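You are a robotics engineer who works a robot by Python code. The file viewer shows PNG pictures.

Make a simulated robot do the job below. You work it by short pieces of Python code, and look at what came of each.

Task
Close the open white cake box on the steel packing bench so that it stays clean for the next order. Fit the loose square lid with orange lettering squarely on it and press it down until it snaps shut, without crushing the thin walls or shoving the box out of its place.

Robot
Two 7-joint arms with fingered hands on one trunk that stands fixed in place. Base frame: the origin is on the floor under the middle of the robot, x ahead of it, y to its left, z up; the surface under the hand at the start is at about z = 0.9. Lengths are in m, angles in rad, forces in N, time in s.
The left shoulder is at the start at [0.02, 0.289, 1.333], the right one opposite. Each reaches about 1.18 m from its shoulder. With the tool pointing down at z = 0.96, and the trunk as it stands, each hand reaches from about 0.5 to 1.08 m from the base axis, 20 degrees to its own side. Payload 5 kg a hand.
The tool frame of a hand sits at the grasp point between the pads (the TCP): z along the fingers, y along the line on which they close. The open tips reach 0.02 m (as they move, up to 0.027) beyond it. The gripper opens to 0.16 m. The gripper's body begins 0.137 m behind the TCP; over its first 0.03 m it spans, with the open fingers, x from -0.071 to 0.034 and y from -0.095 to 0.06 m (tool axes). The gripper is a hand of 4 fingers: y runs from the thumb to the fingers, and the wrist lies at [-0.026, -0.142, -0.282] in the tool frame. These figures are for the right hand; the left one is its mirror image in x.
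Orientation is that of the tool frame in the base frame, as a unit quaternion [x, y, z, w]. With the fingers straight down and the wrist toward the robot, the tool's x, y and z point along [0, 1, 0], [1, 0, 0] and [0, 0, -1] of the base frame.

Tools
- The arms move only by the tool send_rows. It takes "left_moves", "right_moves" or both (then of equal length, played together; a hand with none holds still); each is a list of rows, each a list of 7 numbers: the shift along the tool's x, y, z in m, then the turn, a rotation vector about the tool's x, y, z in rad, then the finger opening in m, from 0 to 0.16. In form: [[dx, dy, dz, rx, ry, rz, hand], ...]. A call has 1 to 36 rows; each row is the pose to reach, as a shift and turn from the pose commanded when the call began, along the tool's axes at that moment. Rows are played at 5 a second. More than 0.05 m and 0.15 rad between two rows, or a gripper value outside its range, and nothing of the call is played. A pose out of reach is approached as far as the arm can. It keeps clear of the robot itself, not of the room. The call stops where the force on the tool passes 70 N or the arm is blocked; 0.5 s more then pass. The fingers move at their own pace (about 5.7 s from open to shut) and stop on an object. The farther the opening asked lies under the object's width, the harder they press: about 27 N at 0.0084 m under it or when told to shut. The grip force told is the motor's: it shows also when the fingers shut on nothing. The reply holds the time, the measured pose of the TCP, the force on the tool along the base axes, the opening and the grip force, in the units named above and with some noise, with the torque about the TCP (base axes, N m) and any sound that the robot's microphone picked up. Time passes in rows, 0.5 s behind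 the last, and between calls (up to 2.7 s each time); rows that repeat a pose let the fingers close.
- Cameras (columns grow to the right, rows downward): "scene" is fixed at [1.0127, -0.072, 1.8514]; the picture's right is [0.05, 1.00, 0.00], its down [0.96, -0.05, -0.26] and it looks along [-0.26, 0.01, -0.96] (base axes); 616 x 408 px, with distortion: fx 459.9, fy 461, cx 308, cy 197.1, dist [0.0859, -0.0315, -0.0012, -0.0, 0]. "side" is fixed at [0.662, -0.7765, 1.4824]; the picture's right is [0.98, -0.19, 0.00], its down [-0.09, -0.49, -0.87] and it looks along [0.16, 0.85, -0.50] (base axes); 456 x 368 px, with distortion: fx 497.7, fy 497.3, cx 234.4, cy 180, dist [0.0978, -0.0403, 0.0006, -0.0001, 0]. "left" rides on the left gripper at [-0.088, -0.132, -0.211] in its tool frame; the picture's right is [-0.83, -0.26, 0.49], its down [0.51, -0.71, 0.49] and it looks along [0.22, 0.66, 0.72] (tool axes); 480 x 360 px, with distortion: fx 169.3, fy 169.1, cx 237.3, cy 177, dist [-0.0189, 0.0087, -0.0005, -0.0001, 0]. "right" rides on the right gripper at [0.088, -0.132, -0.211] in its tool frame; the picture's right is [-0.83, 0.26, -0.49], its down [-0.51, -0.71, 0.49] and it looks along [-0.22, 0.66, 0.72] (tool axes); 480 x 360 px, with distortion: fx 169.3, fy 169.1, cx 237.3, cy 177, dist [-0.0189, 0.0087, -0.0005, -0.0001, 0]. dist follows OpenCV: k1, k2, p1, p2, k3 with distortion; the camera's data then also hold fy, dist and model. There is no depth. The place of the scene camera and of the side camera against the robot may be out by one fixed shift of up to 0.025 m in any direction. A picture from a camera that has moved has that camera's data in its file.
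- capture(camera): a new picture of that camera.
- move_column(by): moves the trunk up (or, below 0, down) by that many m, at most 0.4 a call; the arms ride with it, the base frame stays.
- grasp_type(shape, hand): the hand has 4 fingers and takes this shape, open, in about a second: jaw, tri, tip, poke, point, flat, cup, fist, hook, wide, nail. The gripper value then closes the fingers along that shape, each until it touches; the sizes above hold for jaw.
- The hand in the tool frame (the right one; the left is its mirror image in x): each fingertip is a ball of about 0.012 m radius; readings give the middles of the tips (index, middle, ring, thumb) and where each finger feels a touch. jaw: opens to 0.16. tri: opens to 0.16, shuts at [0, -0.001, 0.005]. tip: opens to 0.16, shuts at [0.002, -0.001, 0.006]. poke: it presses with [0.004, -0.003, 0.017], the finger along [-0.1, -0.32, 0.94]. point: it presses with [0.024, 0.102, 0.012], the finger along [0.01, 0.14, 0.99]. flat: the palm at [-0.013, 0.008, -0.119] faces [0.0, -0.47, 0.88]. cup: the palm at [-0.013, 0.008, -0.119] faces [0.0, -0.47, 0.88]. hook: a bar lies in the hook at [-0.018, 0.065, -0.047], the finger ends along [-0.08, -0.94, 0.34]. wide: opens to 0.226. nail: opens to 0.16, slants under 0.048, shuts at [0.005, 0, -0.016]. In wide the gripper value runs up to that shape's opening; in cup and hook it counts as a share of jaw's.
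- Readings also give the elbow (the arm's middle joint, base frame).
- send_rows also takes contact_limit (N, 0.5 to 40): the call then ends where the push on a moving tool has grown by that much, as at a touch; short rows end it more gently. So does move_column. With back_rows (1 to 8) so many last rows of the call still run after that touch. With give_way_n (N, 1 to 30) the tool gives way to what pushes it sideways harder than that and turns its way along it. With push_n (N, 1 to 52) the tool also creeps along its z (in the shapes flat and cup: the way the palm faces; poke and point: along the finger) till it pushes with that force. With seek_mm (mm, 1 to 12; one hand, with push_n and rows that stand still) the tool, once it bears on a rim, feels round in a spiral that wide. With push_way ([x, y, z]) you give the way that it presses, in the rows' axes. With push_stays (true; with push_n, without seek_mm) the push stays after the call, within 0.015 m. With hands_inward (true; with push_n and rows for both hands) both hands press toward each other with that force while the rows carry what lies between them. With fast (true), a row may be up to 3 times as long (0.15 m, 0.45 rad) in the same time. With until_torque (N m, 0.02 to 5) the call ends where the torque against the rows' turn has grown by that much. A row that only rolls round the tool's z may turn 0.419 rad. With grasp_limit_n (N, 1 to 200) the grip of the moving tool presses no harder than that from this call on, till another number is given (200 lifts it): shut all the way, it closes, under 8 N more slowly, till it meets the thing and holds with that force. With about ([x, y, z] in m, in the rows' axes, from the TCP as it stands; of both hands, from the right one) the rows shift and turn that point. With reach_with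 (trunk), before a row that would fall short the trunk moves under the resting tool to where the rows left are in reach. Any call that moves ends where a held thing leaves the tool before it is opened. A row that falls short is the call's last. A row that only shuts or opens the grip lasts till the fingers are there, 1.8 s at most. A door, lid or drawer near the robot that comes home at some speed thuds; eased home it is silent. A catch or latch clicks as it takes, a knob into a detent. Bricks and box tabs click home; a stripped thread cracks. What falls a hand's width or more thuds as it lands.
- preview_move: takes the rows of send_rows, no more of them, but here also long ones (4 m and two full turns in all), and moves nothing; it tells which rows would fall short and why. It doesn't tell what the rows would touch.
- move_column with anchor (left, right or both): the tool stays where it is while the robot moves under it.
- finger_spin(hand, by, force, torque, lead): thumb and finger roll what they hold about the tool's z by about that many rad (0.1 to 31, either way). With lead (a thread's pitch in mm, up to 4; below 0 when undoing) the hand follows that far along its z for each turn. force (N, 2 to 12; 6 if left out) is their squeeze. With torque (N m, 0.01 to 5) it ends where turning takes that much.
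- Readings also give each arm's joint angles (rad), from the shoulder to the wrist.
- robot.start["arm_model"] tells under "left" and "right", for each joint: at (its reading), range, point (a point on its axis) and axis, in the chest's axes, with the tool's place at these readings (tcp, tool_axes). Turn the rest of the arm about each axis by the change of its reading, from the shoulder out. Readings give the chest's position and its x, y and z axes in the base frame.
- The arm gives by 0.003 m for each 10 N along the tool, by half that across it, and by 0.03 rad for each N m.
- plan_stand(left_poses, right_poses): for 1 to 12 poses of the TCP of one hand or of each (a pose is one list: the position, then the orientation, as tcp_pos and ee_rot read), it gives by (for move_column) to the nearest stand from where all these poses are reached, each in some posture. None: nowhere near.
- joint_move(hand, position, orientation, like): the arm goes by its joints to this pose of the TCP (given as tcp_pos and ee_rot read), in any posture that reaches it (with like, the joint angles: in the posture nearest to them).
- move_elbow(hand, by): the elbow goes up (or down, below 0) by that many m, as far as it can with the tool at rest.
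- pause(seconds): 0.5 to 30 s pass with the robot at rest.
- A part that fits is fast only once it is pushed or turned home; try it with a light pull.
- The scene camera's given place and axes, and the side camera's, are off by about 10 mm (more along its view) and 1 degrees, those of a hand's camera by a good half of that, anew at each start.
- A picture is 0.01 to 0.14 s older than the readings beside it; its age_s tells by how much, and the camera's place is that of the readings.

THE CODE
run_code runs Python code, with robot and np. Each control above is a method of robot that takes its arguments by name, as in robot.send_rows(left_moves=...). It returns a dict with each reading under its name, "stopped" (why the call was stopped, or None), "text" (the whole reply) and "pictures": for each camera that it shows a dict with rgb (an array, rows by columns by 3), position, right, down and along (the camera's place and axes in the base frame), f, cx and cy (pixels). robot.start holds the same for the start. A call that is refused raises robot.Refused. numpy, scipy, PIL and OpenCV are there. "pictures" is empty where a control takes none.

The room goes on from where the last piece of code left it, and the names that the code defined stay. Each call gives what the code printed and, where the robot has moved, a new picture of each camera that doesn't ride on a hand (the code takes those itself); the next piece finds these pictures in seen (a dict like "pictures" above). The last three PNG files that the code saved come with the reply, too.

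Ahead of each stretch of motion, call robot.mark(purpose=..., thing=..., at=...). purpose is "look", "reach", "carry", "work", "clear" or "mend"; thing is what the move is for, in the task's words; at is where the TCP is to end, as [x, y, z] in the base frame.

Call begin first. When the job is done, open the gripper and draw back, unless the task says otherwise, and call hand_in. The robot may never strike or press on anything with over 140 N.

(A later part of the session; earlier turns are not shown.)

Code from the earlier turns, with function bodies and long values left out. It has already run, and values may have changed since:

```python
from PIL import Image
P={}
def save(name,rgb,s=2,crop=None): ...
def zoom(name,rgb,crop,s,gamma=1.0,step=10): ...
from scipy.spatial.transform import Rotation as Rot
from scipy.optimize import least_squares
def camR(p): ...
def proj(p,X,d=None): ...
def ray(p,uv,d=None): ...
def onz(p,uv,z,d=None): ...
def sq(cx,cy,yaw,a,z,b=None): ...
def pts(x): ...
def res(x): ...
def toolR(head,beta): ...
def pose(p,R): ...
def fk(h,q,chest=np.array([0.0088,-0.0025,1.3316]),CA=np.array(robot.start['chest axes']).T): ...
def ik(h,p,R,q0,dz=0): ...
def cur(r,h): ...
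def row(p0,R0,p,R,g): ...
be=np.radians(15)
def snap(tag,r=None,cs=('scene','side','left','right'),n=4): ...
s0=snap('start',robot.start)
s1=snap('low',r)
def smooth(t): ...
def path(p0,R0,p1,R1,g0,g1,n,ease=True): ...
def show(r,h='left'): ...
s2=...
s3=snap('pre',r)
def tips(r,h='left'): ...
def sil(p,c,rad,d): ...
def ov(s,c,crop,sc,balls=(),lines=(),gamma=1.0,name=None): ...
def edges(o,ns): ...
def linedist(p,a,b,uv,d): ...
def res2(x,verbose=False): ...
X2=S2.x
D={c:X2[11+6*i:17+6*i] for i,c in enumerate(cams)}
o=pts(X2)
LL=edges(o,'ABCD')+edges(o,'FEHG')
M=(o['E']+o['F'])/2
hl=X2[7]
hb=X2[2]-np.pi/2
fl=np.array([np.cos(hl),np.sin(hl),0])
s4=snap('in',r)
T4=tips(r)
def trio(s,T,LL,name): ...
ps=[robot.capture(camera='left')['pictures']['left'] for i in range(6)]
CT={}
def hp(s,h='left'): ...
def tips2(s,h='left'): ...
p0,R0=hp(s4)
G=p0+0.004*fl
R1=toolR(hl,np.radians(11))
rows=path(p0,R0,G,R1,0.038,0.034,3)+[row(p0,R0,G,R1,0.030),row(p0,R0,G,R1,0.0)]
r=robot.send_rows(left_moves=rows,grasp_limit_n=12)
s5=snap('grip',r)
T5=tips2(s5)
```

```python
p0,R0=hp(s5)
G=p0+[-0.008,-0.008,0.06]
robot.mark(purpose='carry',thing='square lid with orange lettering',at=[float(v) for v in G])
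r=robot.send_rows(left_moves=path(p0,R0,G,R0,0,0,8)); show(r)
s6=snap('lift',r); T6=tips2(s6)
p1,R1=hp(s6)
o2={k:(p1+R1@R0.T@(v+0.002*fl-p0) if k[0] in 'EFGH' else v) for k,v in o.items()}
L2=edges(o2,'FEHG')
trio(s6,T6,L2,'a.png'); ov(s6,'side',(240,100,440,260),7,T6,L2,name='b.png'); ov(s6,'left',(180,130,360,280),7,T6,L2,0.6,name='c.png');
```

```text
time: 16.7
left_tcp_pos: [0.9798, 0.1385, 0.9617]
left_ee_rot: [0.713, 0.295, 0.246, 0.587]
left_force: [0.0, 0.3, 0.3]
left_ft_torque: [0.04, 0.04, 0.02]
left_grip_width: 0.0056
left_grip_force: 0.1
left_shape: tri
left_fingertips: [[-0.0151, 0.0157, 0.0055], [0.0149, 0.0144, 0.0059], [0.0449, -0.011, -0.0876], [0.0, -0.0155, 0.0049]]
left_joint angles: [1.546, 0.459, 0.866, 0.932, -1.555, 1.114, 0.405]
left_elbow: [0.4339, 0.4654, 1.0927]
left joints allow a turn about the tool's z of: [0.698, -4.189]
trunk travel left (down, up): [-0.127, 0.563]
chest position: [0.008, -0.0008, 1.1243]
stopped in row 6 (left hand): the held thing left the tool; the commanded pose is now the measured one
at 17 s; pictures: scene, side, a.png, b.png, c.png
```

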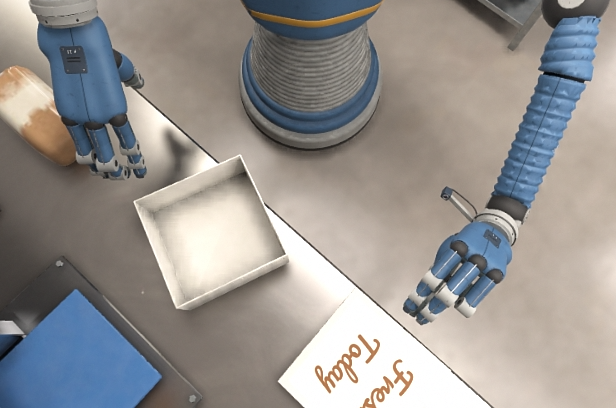

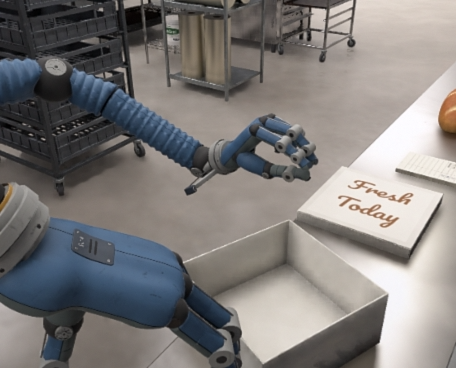

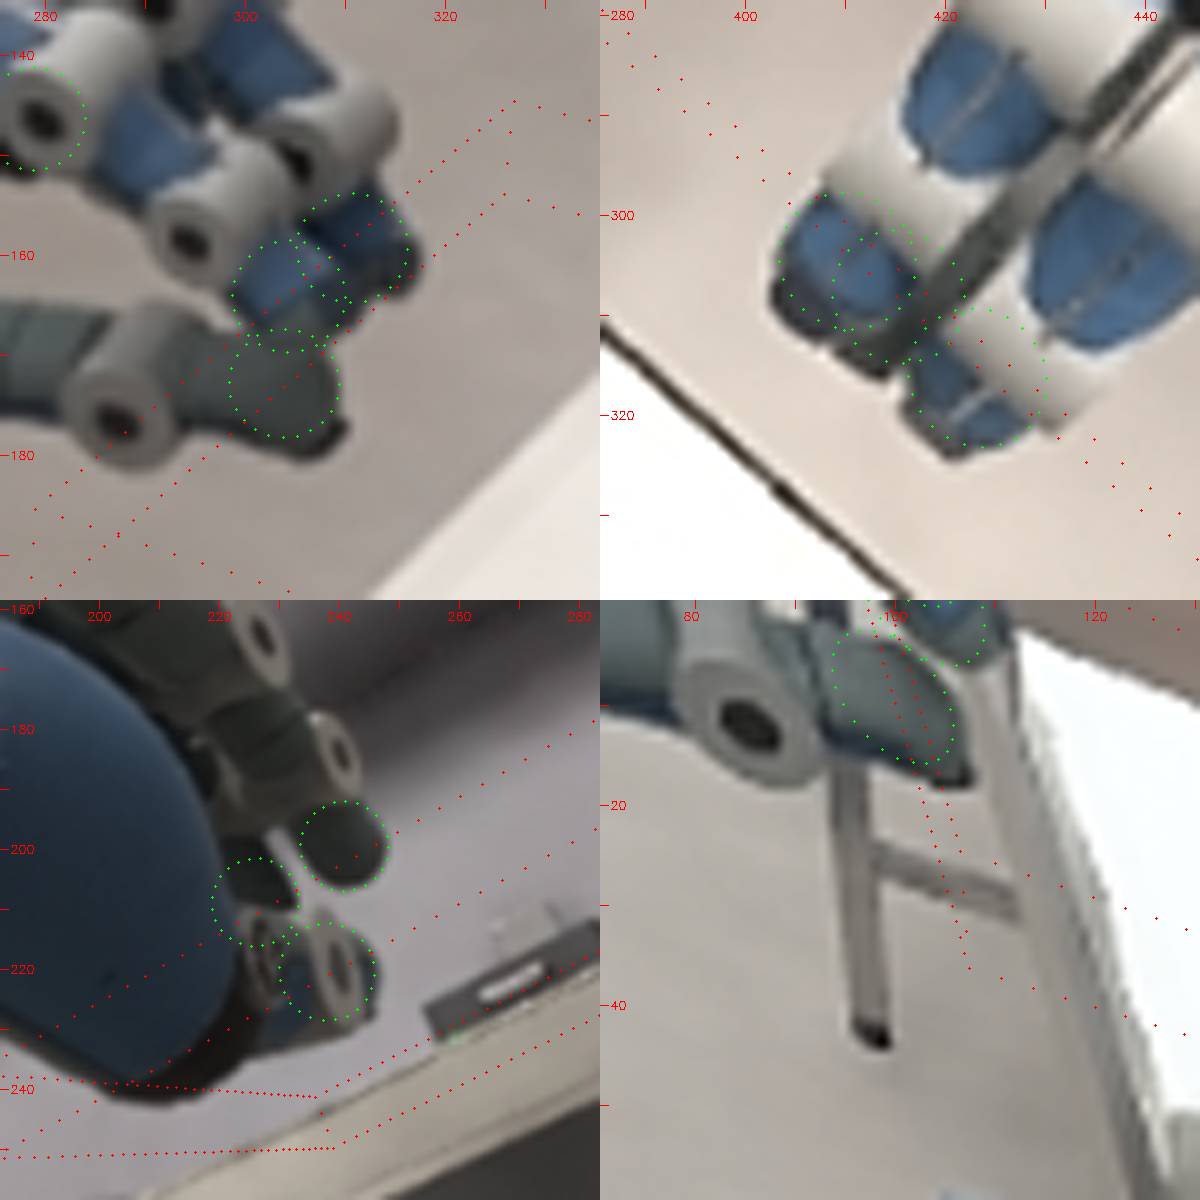

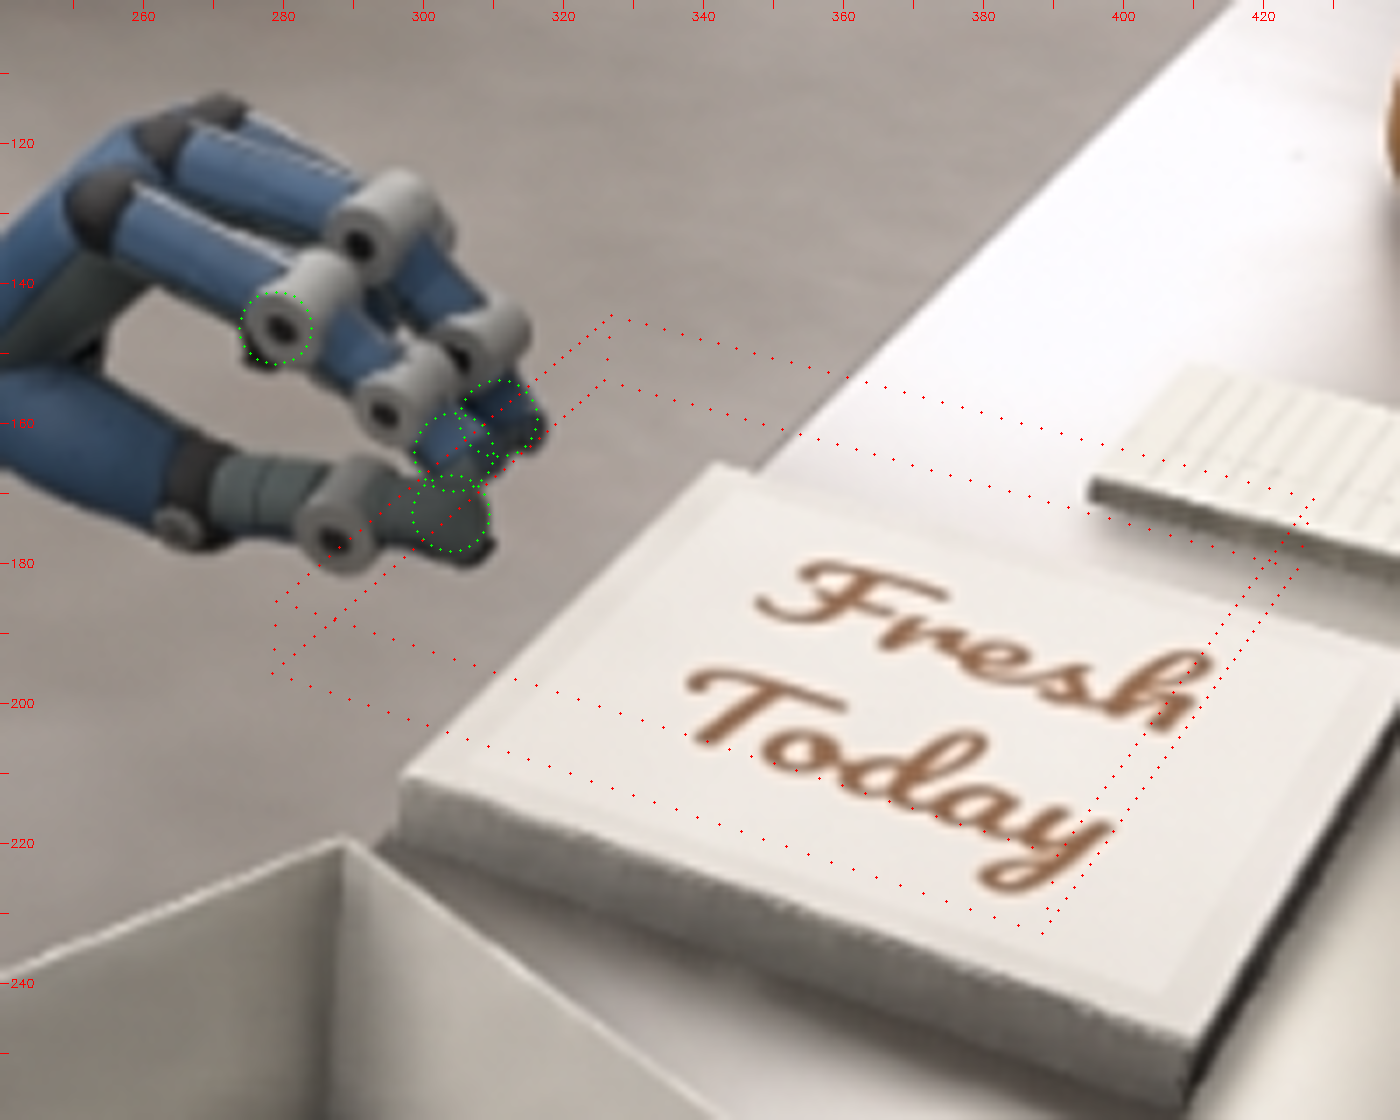

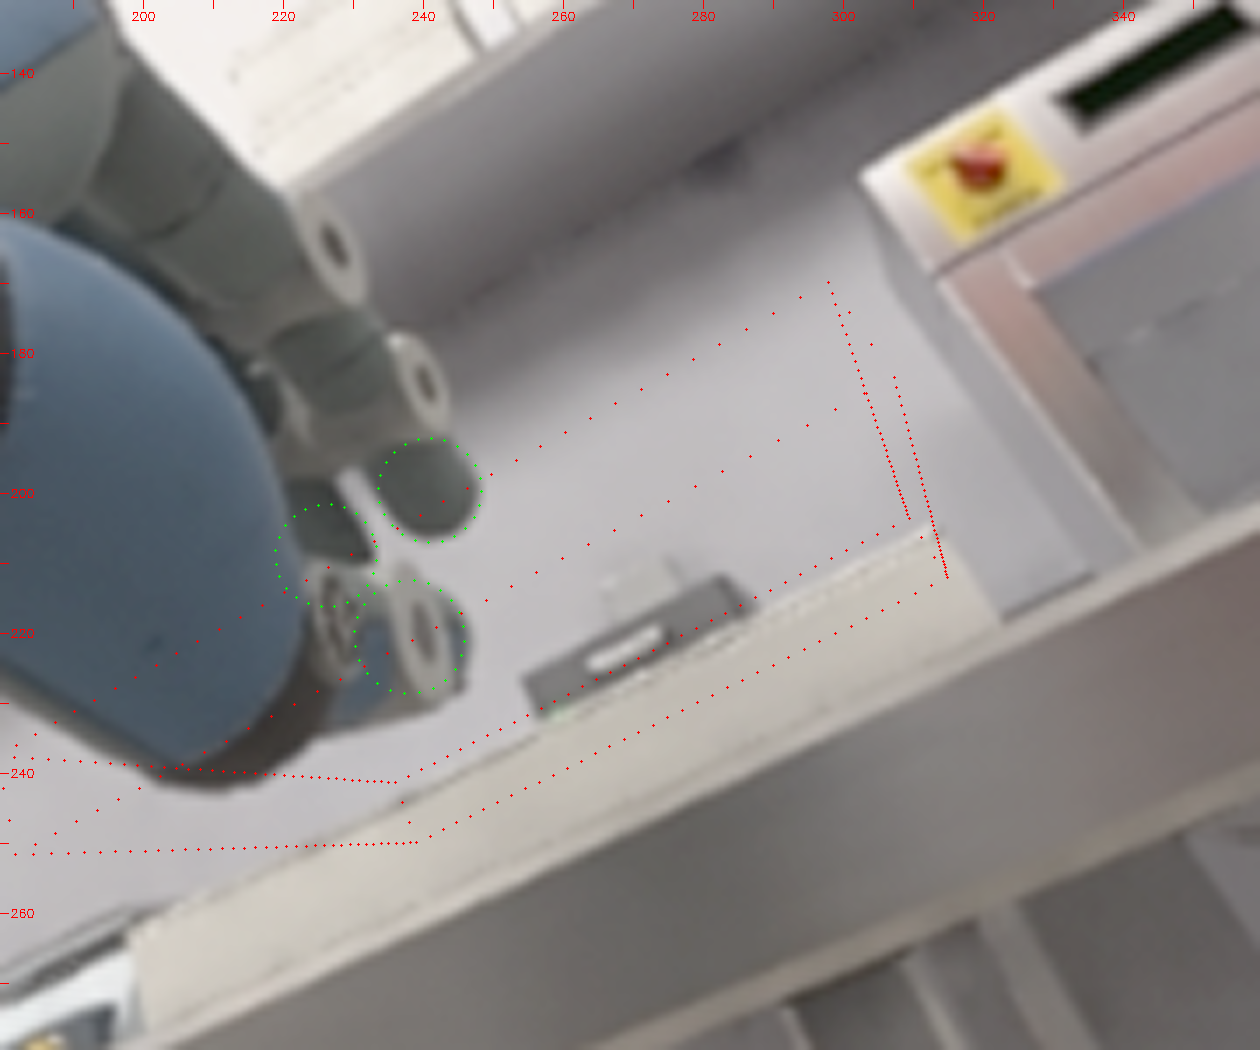

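```python
from scipy.ndimage import map_coordinates, gaussian_filter
LA,LH,Z0=X2[8],X2[9],X2[10]
def lidpts(v):
    # v: top centre xyz, yaw, tilt x, tilt y
    R=Rot.from_rotvec([v[4],v[5],0]).as_matrix()@Rot.from_rotvec([0,0,v[3]]).as_matrix(); o={}
    for n,p,q in zip('FEHG',sq(0,0,0,LA,0),sq(0,0,0,LA,-LH)): o[n]=v[:3]+R@p; o[n+'b']=v[:3]+R@q
    return o
def edge_obs(s,c,a,b,w=2.0,t0=0.06,t1=0.94,n=24,thr=4):
    g=gaussian_filter(s[c]['rgbf'].mean(2),0.5); out=[]
    for t in np.linspace(t0,t1,n):
        q=proj(s[c],np.array([a+(b-a)*t,a+(b-a)*(t+0.01)]),D[c]); tv=q[1]-q[0]; tv/=np.linalg.norm(tv); nv=np.array([-tv[1],tv[0]])
        if not(3<q[0,0]<g.shape[1]-4 and 3<q[0,1]<g.shape[0]-4): continue
        u=np.arange(-w-0.5,w+0.51,0.1); pr=0
        for k in(-1,0,1):
            xy=q[0]+np.outer(u,nv)+k*tv; pr=pr+map_coordinates(g,[xy[:,1],xy[:,0]],order=1)/3
        gr=np.abs(pr[10:]-pr[:-10]); gr=gaussian_filter(gr,3,mode='nearest'); i=np.argmax(gr)
        if gr[i]>thr and 0<i<len(gr)-1: out.append((t,q[0]+u[5+i]*nv,nv))
    return out
def fitlid(s,v0,E,free=(0,1,3),ws=(4,2,1.5),fn=lidpts,verbose=True):
    v=np.array(v0,float); free=list(free)
    for w in ws:
        oo=fn(v); EO=[]
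        for e in E:
            c,a,b=e[:3]; ob=edge_obs(s,c,oo[a],oo[b],w,*e[3:])
            if ob: EO.append((c,a,b,np.array([x[0] for x in ob]),np.array([x[1] for x in ob]),np.array([x[2] for x in ob])))
        def rs(z):
            u=v.copy(); u[free]=z; oo=fn(u)
            return [((proj(s[c],oo[a]+np.outer(t,oo[b]-oo[a]),D[c])-uv)*nv).sum(1) for c,a,b,t,uv,nv in EO]
        sol=least_squares(lambda z:np.concatenate(rs(z)),v[free],loss='cauchy',f_scale=0.5,x_scale=0.01); v[free]=sol.x
    if verbose: print([(e[0],e[1]+e[2],len(x),round(float(np.median(x)),2)) for e,x in zip(EO,rs(sol.x))])
    return v
print([onz(s6['side'],uv,Z0+LH,D['side']) for uv in [(296.5,210),(341.8,165.3),(410,248)]])
EE=[('scene','E','H'),('scene','H','G'),('side','E','F'),('side','E','H'),('side','H','G'),('right','E','H'),('right','H','G'),('right','F','G'),('left','E','F')]
v6=fitlid(s6,[1.099,0.033,Z0+LH,-0.786,0,0],EE); print(v6)
print(fitlid(s3,[1.068,0.065,Z0+LH,-0.786,0,0],EE))
for uv in [(191,140),(309,244.5),(490,407)]: q=onz(P['scene'],uv,Z0,D['scene']); print(q,q[0]-q[1])
L2=edges(lidpts(v6),'FEHG')
ov(s6,'scene',(120,140,520,408),3,[],L2,name='a.png'); ov(s6,'side',(240,130,456,290),6,[],L2,name='b.png');
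```

```text
[array([0.933 , 0.0313, 0.9235]), array([1.0942, 0.195 , 0.9235]), array([ 1.096 , -0.1255,  0.9235])]
[('scene', 'EH', 23, 0.09), ('scene', 'HG', 6, 0.01), ('side', 'EF', 24, -0.09), ('side', 'EH', 24, -0.1), ('side', 'HG', 24, 0.01), ('right', 'EH', 24, -0.65), ('right', 'HG', 24, -0.05), ('right', 'FG', 24, 0.1), ('left', 'EF', 12, 1.0)]
[ 1.0953  0.0339  0.9235 -0.7781  0.      0.    ]
[('scene', 'EH', 24, 0.16), ('scene', 'HG', 11, 0.01), ('side', 'EF', 24, -0.1), ('side', 'EH', 24, -0.1), ('side', 'HG', 24, -0.09), ('right', 'EH', 24, -0.5), ('right', 'HG', 24, 0.1), ('right', 'FG', 20, 0.1), ('left', 'EF', 10, -0.15)]
[ 1.068   0.0644  0.9235 -0.7858  0.      0.    ]
[ 0.6004 -0.2985  0.899 ] 0.8988859978274687
[ 0.8437 -0.0539  0.899 ] 0.8975883013103836
[1.1616 0.264  0.899 ] 0.8976234193495041
at 17 s; pictures: a.png, b.png
```

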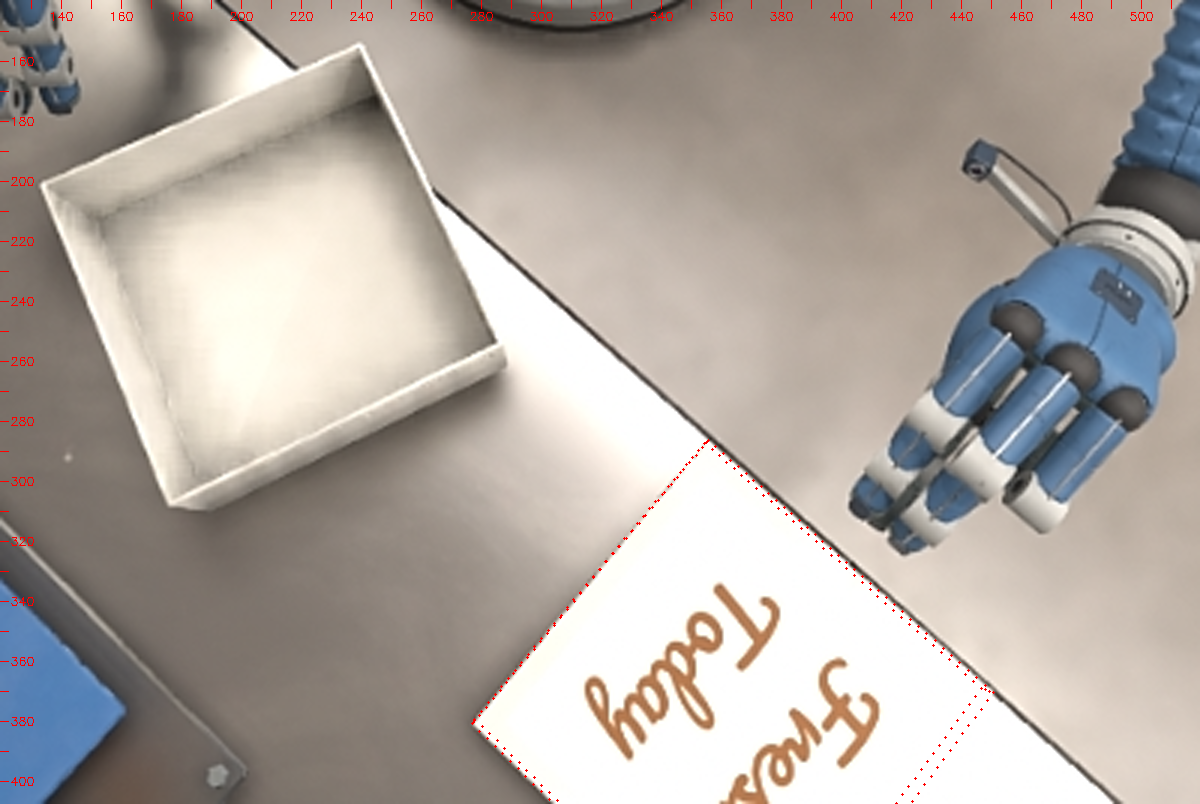

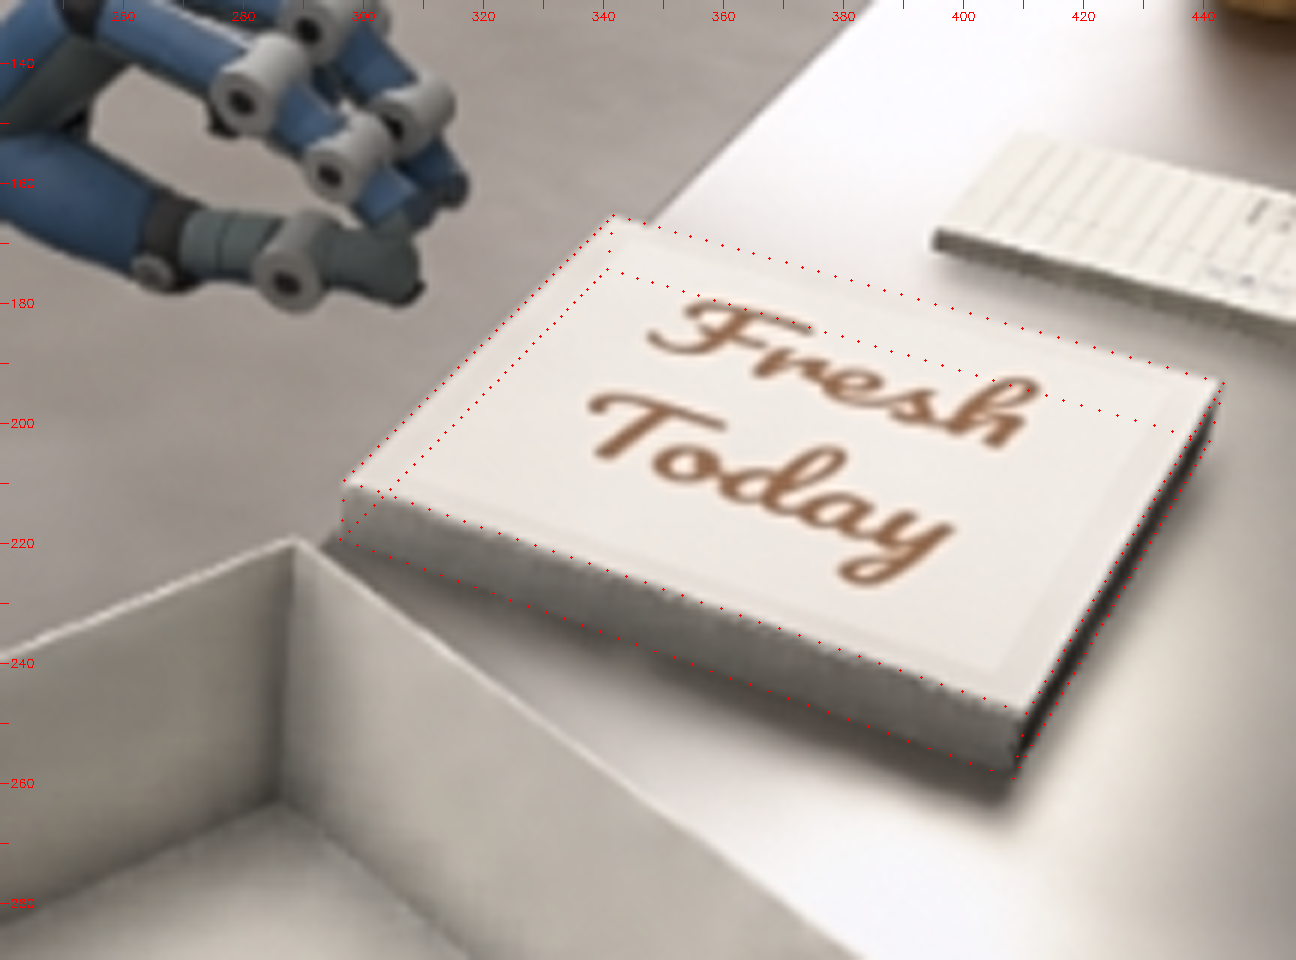

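```python
def Rz(a): return Rot.from_rotvec([0,0,a]).as_matrix()
def corner_pose(h,c,yaw,psi,phi,zc,gap,ti=None,tt=None,rad=0.012):
    sg=1 if h=='left' else -1
    if ti is None: ti=np.array([-0.004*sg,0.045,0.006]); tt=np.array([0,-0.046,0.005])
    hd=yaw+np.pi/4+sg*psi
    u=np.array([np.cos(hd),np.sin(hd),0])
    R=Rot.from_rotvec(-sg*phi*u).as_matrix()@toolR(hd,np.pi/2)
    b=np.array([np.cos(yaw),np.sin(yaw),0]); a=np.array([-b[1],b[0],0])
    ni,nt=(a,-b) if h=='left' else (b,-a)
    I,T=R@ti,R@tt
    c3=np.array([c[0],c[1],0])
    p=np.linalg.solve(np.array([ni,nt,[0,0,1]]),[ni@(c3-I)+LA/2+rad+gap,nt@(c3-T)+LA/2+rad+gap,zc-(I[2]+T[2])/2])
    return p,R
BC=X2[:2]; RIM=Z0+X2[4]
nCD=np.array([np.cos(X2[2]),np.sin(X2[2]),0])
for c,yaw,zc in [((0.995,0.025),-0.778,Z0+0.015),((0.995,0.025),-0.778,RIM+0.045),(BC,hb,RIM+0.045),(BC,hb,RIM-0.007)]:
  for h,psi,phi in [('left',8,18),('right',15,18)]:
    p,R=corner_pose(h,c,yaw,np.radians(psi),np.radians(phi),zc,0)
    q,e,J=ik(h,p,R,np.array(r[h+'_joint angles']),-0.207)
    pc,Rc=hp(s6,h)
    mcp=p+R@[0.01,-0.06,-0.075]
    print(h,p,q,round(e,2),J[5],'mcp-wall',round((mcp-o['D'])@nCD,3),robot.preview_move(**{h+'_moves':[row(pc,Rc,p,R,0.066)]})['text'].split('\n')[0])
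```

```text
left [0.9897 0.161  0.9186] [ 1.8914  0.2593  0.8582  0.8268 -1.0538 -0.6661  0.7167] 0.0 [0.8323 0.2512 1.1787] mcp-wall 0.154 every row is in reach
right [ 0.9858 -0.112   0.9186] [ 2.0595 -0.1301  0.0273  0.874   0.0708 -0.4739  0.4509] 0.0 [ 0.8197 -0.1848  1.1786] mcp-wall 0.04 every row is in reach
left [0.9897 0.161  1.0446] [ 1.9732  0.2279  0.9639  0.6864 -1.0196 -0.8753  0.6208] 0.0 [0.8323 0.2512 1.3046] mcp-wall 0.154 every row is in reach
right [ 0.9858 -0.112   1.0446] [ 2.1502 -0.1205  0.0404  0.7436  0.0496 -0.6944  0.4692] 0.0 [ 0.8197 -0.1848  1.3046] mcp-wall 0.04 every row is in reach
left [ 0.8647 -0.1112  1.0446] [ 2.0485  0.0574  1.0294  0.9385 -0.9628 -0.7858  0.6066] 0.0 [0.7544 0.0329 1.3046] mcp-wall -0.044 every row is in reach
right [ 0.7555 -0.3614  1.0446] [ 2.724  -0.0474 -0.211   1.8063  0.1755 -0.2319  0.4737] 0.0 [ 0.5742 -0.3643  1.3046] mcp-wall -0.255 every row is in reach
left [ 0.8647 -0.1112  0.9926] [ 2.0157  0.0645  0.9812  0.9978 -0.988  -0.6971  0.6443] 0.0 [0.7544 0.0329 1.2526] mcp-wall -0.044 every row is in reach
right [ 0.7555 -0.3614  0.9926] [ 2.6595 -0.0326 -0.1979  1.8494  0.2093 -0.1218  0.4421] 0.0 [ 0.5742 -0.3643  1.2526] mcp-wall -0.255 every row is in reach
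at 17 s; pictures: scene, side
```

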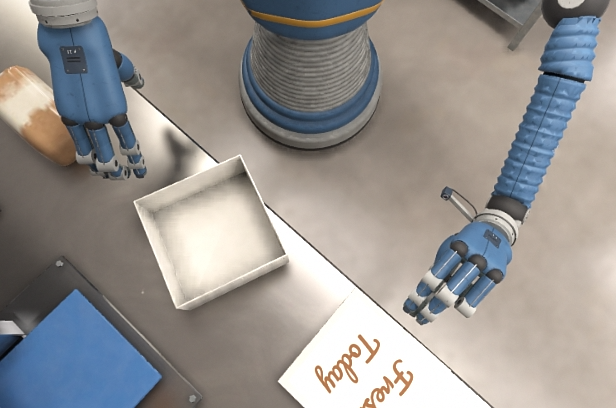

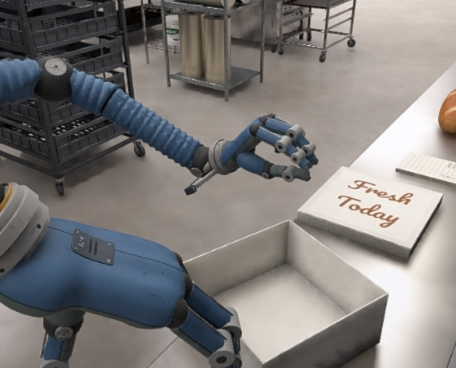

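```python
p0,R0=hp(s6); g0,g1=0.006,0.15
R1=toolR(np.radians(-30),np.radians(62))
fing=lambda g:np.array([0,g/2+0.012,0.006]); thumb=lambda g:np.array([0,-g/2-0.013,0.004])
Fc=np.array([1.090,0.035,Z0+LH+0.012+0.003])
p1=Fc-R1@fing(g1)
t0=p0+R0@thumb(g0); t1=p1+R1@thumb(g1); rv=Rot.from_matrix(R0.T@R1).as_rotvec()
rows=[];n=28
for i in range(1,n+1):
    s=min(i/(n-1),1); g=g0+(g1-g0)*s; sr=smooth(i/n)*0.5+0.5*i/n
    R=R0@Rot.from_rotvec(rv*sr).as_matrix()
    fz=(p0+R0@fing(g0))[2]+(Fc[2]-(p0+R0@fing(g0))[2])*smooth(i/n)**2
    p=t0+(t1-t0)*s-0.008*np.sin(np.pi*s)*fl-R@thumb(g); p[2]=fz-(R@fing(g))[2]
    rows.append(row(p0,R0,p,R,g))
    th=p+R@thumb(g)
    if i%4==0: print(i,p,'thumb off edge',round((0.898-th[0]+th[1])/2**.5,3),round(th[2],3),round(fz,3))
pv=robot.preview_move(left_moves=rows)['text']; print(pv)
if pv.startswith('every'):
    robot.mark(purpose='mend',thing='square lid with orange lettering',at=[float(v) for v in p1])
    r=robot.send_rows(left_moves=rows); show(r)
    s7=snap('ontop',r); T7=tips2(s7); print(T7)
    ov(s7,'side',(220,70,456,270),6,T7,L2,name='b.png');
```

```text
4 [0.9773 0.1356 0.9527] thumb off edge 0.043 0.926 0.976
8 [0.9776 0.1291 0.9433] thumb off edge 0.046 0.907 0.974
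12 [0.9819 0.1202 0.9333] thumb off edge 0.047 0.89 0.97
16 [0.9898 0.1091 0.9225] thumb off edge 0.047 0.876 0.962
20 [1.0004 0.0968 0.9122] thumb off edge 0.045 0.864 0.952
24 [1.0119 0.0842 0.9045] thumb off edge 0.042 0.858 0.943
28 [1.021  0.0748 0.9029] thumb off edge 0.039 0.858 0.938
every row is in reach
left fingertips at the last pose, as now bent (base frame): [[1.028, 0.053, 0.904], [1.042, 0.079, 0.904], [0.999, 0.138, 0.974], [1.011, 0.08, 0.891]]
time: 23.9
left_tcp_pos: [1.0209, 0.0745, 0.9018]
left_ee_rot: [0.841, 0.485, 0.12, 0.208]
left_force: [0.2, 0.1, 0.3]
left_ft_torque: [0.01, -0.04, 0.04]
left_grip_width: 0.1486
left_grip_force: 0.0
left_shape: tri
left_fingertips: [[-0.0148, 0.0864, 0.0069], [0.0158, 0.0868, 0.0077], [0.0449, -0.011, -0.0876], [-0.0002, -0.0896, 0.0037]]
left_joint angles: [1.958, 0.154, 0.482, 1.016, -1.766, 0.161, 1.11]
left_elbow: [0.4431, 0.3411, 1.2647]
left joints allow a turn about the tool's z of: [0.524, 0.0]
trunk travel left (down, up): [-0.127, 0.563]
chest position: [0.0085, -0.0008, 1.1232]
[[1.0823 0.0227 0.9369]
 [1.0982 0.0488 0.9364]
 [0.9992 0.1393 0.9751]
 [0.9534 0.1138 0.8577]]
at 24 s; pictures: scene, side, b.png
```

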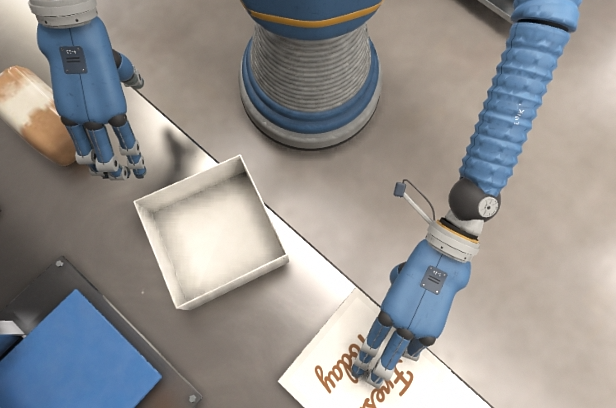

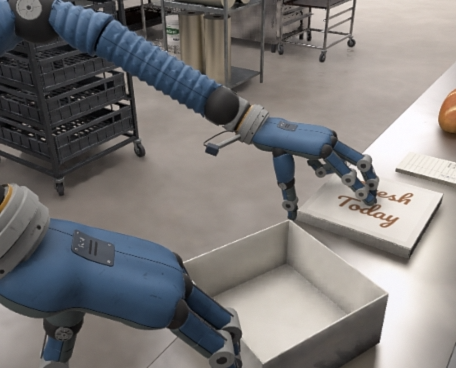

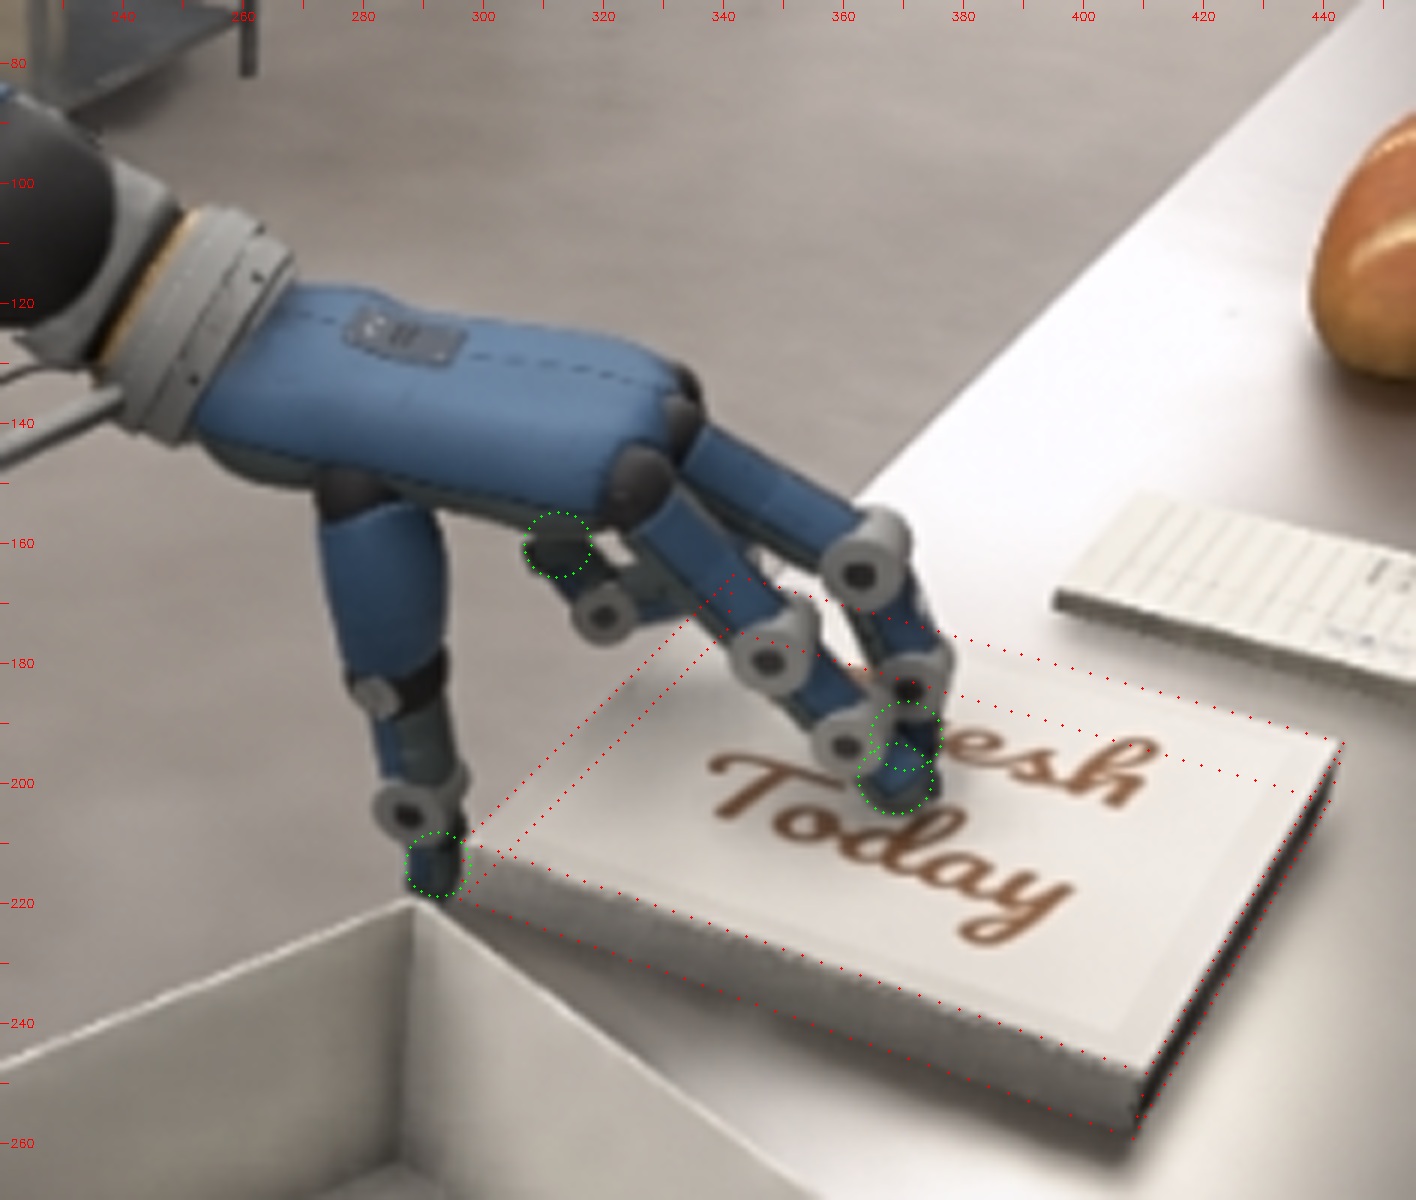

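```python
p0,R0=hp(s7)
pa=p0+[0,0,-0.002]; p1=pa+[-0.098,0.0,0]
rows=[row(p0,R0,pa,R0,0.15)]*3+[row(p0,R0,pa+(p1-pa)*smooth(i/12),R0,0.15) for i in range(1,13)]
robot.mark(purpose='mend',thing='square lid with orange lettering',at=[float(v) for v in p1])
r=robot.send_rows(left_moves=rows,push_n=5,push_way=[float(v) for v in R0.T@[0,0,-1]]); show(r)
s8=snap('slid',r); T8=tips2(s8); print(T8,hp(s8)[0])
EE=[('scene','E','H'),('scene','H','G'),('side','E','H'),('side','H','G'),('right','H','G'),('right','F','G')]
v8=fitlid(s8,v6+[-0.096,0,0,0,0,0],EE); print(v8); L2=edges(lidpts(v8),'FEHG')
ov(s8,'side',(180,70,456,270),5,T8,L2,name='b.png');ov(s8,'scene',(240,200,520,408),5,T8,L2,name='a.png');
```

```text
time: 27.4
left_tcp_pos: [0.9243, 0.0757, 0.8977]
left_ee_rot: [0.837, 0.486, 0.128, 0.218]
left_force: [2.8, 0.1, 6.9]
left_ft_torque: [-0.27, -0.54, 0.14]
left_grip_width: 0.1488
left_grip_force: 0.1
left_shape: tri
left_fingertips: [[-0.0152, 0.0881, 0.0058], [0.0149, 0.0871, 0.0064], [0.0449, -0.011, -0.0876], [-0.0002, -0.0896, 0.0037]]
left_touch: [[-0.0163, 0.0825, 0.015], [0.0136, 0.0871, 0.0193], -, -]
left_joint angles: [1.679, 0.592, 1.302, 1.466, -2.396, -0.382, 1.033]
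left_elbow: [0.4087, 0.5137, 1.1592]
left joints allow a turn about the tool's z of: [0.175, -2.443]
trunk travel left (down, up): [-0.127, 0.563]
chest position: [0.008, -0.0015, 1.1238]
[[0.9863 0.0227 0.935 ]
 [1.0008 0.0491 0.9341]
 [0.9014 0.1403 0.9682]
 [0.8583 0.1133 0.8501]] [0.9247 0.0755 0.8971]
[('scene', 'EH', 21, 0.02), ('scene', 'HG', 22, 0.1), ('side', 'EH', 20, -0.14), ('side', 'HG', 24, -0.01), ('right', 'HG', 22, -0.25), ('right', 'FG', 18, 0.26)]
[ 1.003   0.0362  0.9235 -0.7909  0.      0.    ]
at 27 s; pictures: scene, side, b.png, a.png
```

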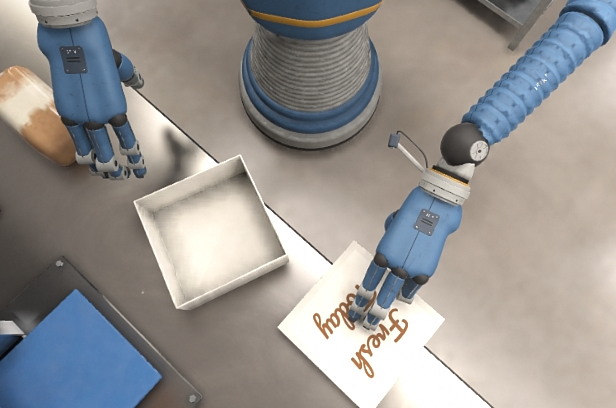

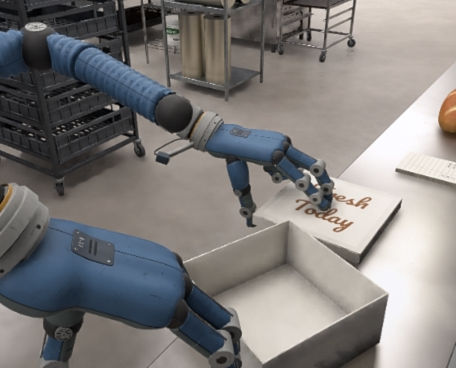

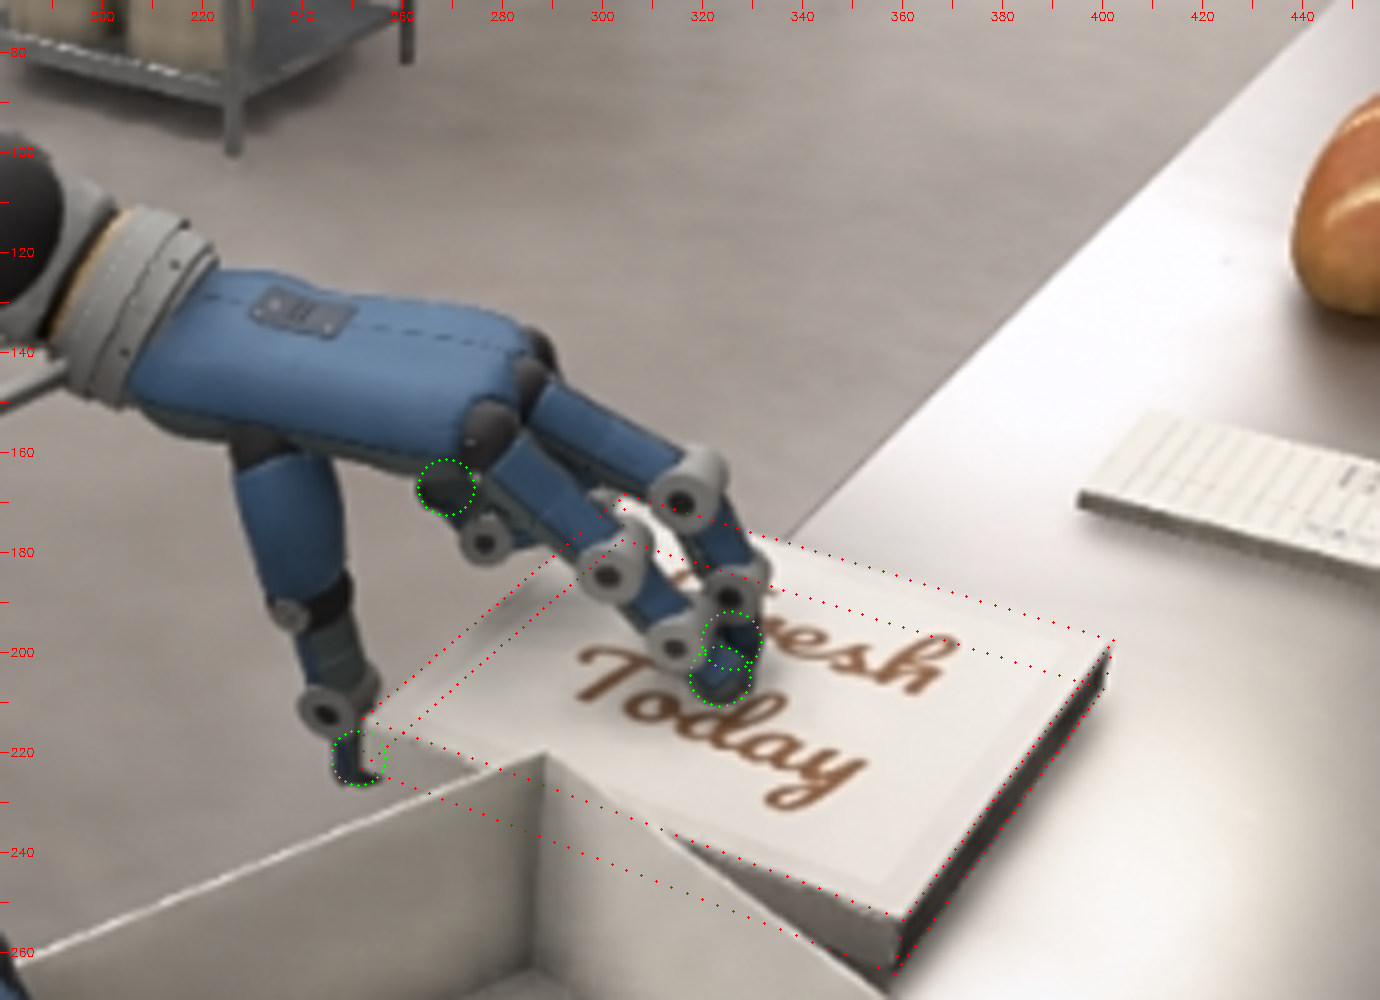

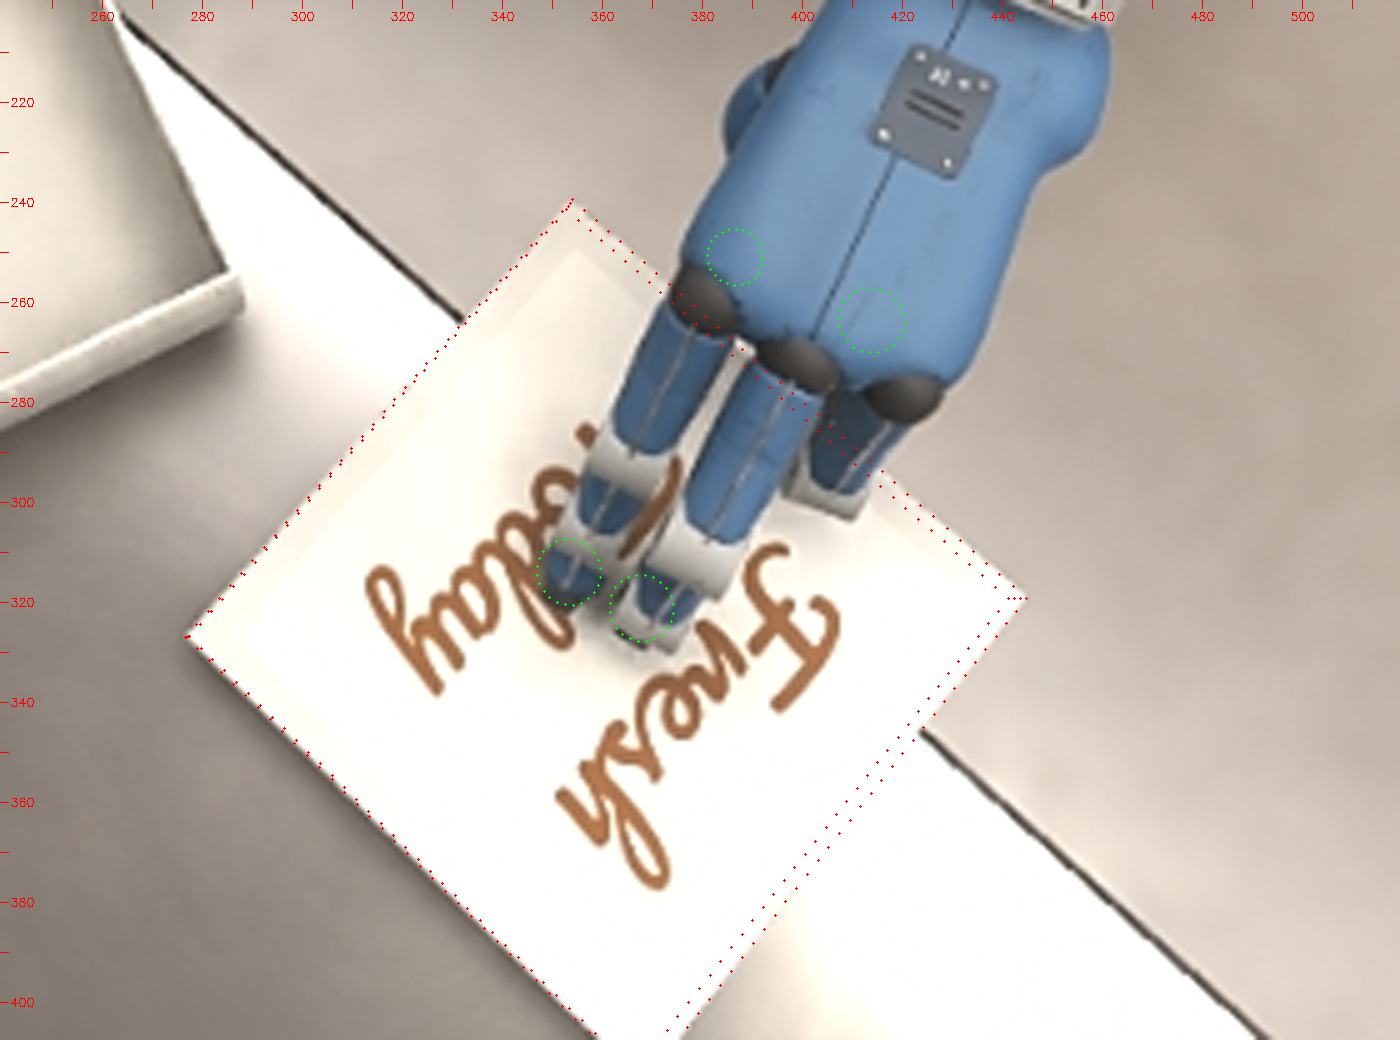

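```python
PS={'left':(np.radians(10),np.radians(18)),'right':(np.radians(13),np.radians(18))}
GP={h:corner_pose(h,v8[:2],v8[3],*PS[h],Z0+0.016,0) for h in PS}
def bez(Pn,t):
    Pn=[np.array(p,float) for p in Pn]
    while len(Pn)>1: Pn=[a+(b-a)*t for a,b in zip(Pn[:-1],Pn[1:])]
    return Pn[0]
def slerp(Ra,Rb,s): return Ra@Rot.from_rotvec(Rot.from_matrix(Ra.T@Rb).as_rotvec()*s).as_matrix()
n=20; RW={}
for h in PS:
    p0,R0=hp(s8,h); p1,R1=GP[h]; p1=p1.copy(); p1[2]=0.99 if h=='left' else 1.04
    Pn=[p0,p0+[0,0,0.08],p1+[-0.02,-0.01,0.01],p1] if h=='left' else [p0,p0+[0.04,0.03,0.09],p1+[-0.05,-0.04,0.04],p1]
    RW[h]=[]
    for i in range(1,n+1):
        s=smooth(i/n); p=bez(Pn,s); R=slerp(R0,R1,smooth(s) if h=='left' else s); g=0.15 if h=='left' else 0.16-0.075*i/n
        RW[h].append(row(p0,R0,p,R,g))
        if i%3==0 or i<5: th=p+R@thumb(g); print(h,i,p+R@fing(g),th,round((0.806-th[0]+th[1])/2**.5,3))
pv=robot.preview_move(left_moves=RW['left'],right_moves=RW['right'])['text']; print(pv)
for h in PS: print(np.linalg.norm(np.diff(np.array(RW[h])[:,:3],axis=0),axis=1).max(),np.linalg.norm(np.diff(np.array(RW[h])[:,3:6],axis=0),axis=1).max())
```

```text
left 1 [0.9931 0.0363 0.9361] [0.8598 0.1127 0.8523] 0.042
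left 2 [0.9934 0.0366 0.9409] [0.8598 0.1128 0.8572] 0.042
left 3 [0.9942 0.0377 0.948 ] [0.8598 0.1131 0.8648] 0.042
left 4 [0.9961 0.0404 0.9566] [0.86   0.1138 0.8746] 0.042
left 6 [1.0046 0.0527 0.9746] [0.8609 0.1172 0.8983] 0.044
left 9 [1.0287 0.0908 0.9933] [0.8669 0.1271 0.9371] 0.047
left 12 [1.0549 0.1386 0.9958] [0.8819 0.1396 0.9691] 0.045
left 15 [1.0729 0.1723 0.9898] [0.8994 0.1501 0.985 ] 0.04
left 18 [1.0821 0.1841 0.9852] [0.9094 0.1555 0.9868] 0.037
right 1 [ 0.7027 -0.3789  1.0126] [ 0.5215 -0.379   1.0148] -0.067
right 2 [ 0.7039 -0.3771  1.018 ] [ 0.5264 -0.3763  1.0201] -0.068
right 3 [ 0.708  -0.3732  1.026 ] [ 0.5343 -0.3712  1.0278] -0.07
right 4 [ 0.7163 -0.3665  1.0354] [ 0.5463 -0.3628  1.037 ] -0.073
right 6 [ 0.7486 -0.3421  1.0542] [ 0.5863 -0.3344  1.0554] -0.081
right 9 [ 0.8363 -0.2774  1.0709] [ 0.6858 -0.263   1.0716] -0.101
right 12 [ 0.9414 -0.1995  1.0675] [ 0.8029 -0.179   1.0683] -0.124
right 15 [ 1.0174 -0.1411  1.0519] [ 0.891  -0.1165  1.0532] -0.143
right 18 [ 1.0461 -0.1154  1.0377] [ 0.9315 -0.0897  1.0395] -0.152
every row is in reach
left fingertips at the last pose, as now bent (base frame): [[1.087, 0.168, 0.982], [1.082, 0.197, 0.973], [0.976, 0.236, 1.054], [0.91, 0.154, 0.982]]
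right fingertips at the last pose, as now bent (base frame): [[1.084, -0.109, 1.041], [1.078, -0.136, 1.03], [1.072, -0.165, 1.027], [0.902, -0.077, 1.039]]
0.014249495908381109 0.09364663608772819
0.04655369046243267 0.029114784200914467
at 27 s; pictures: scene, side
```

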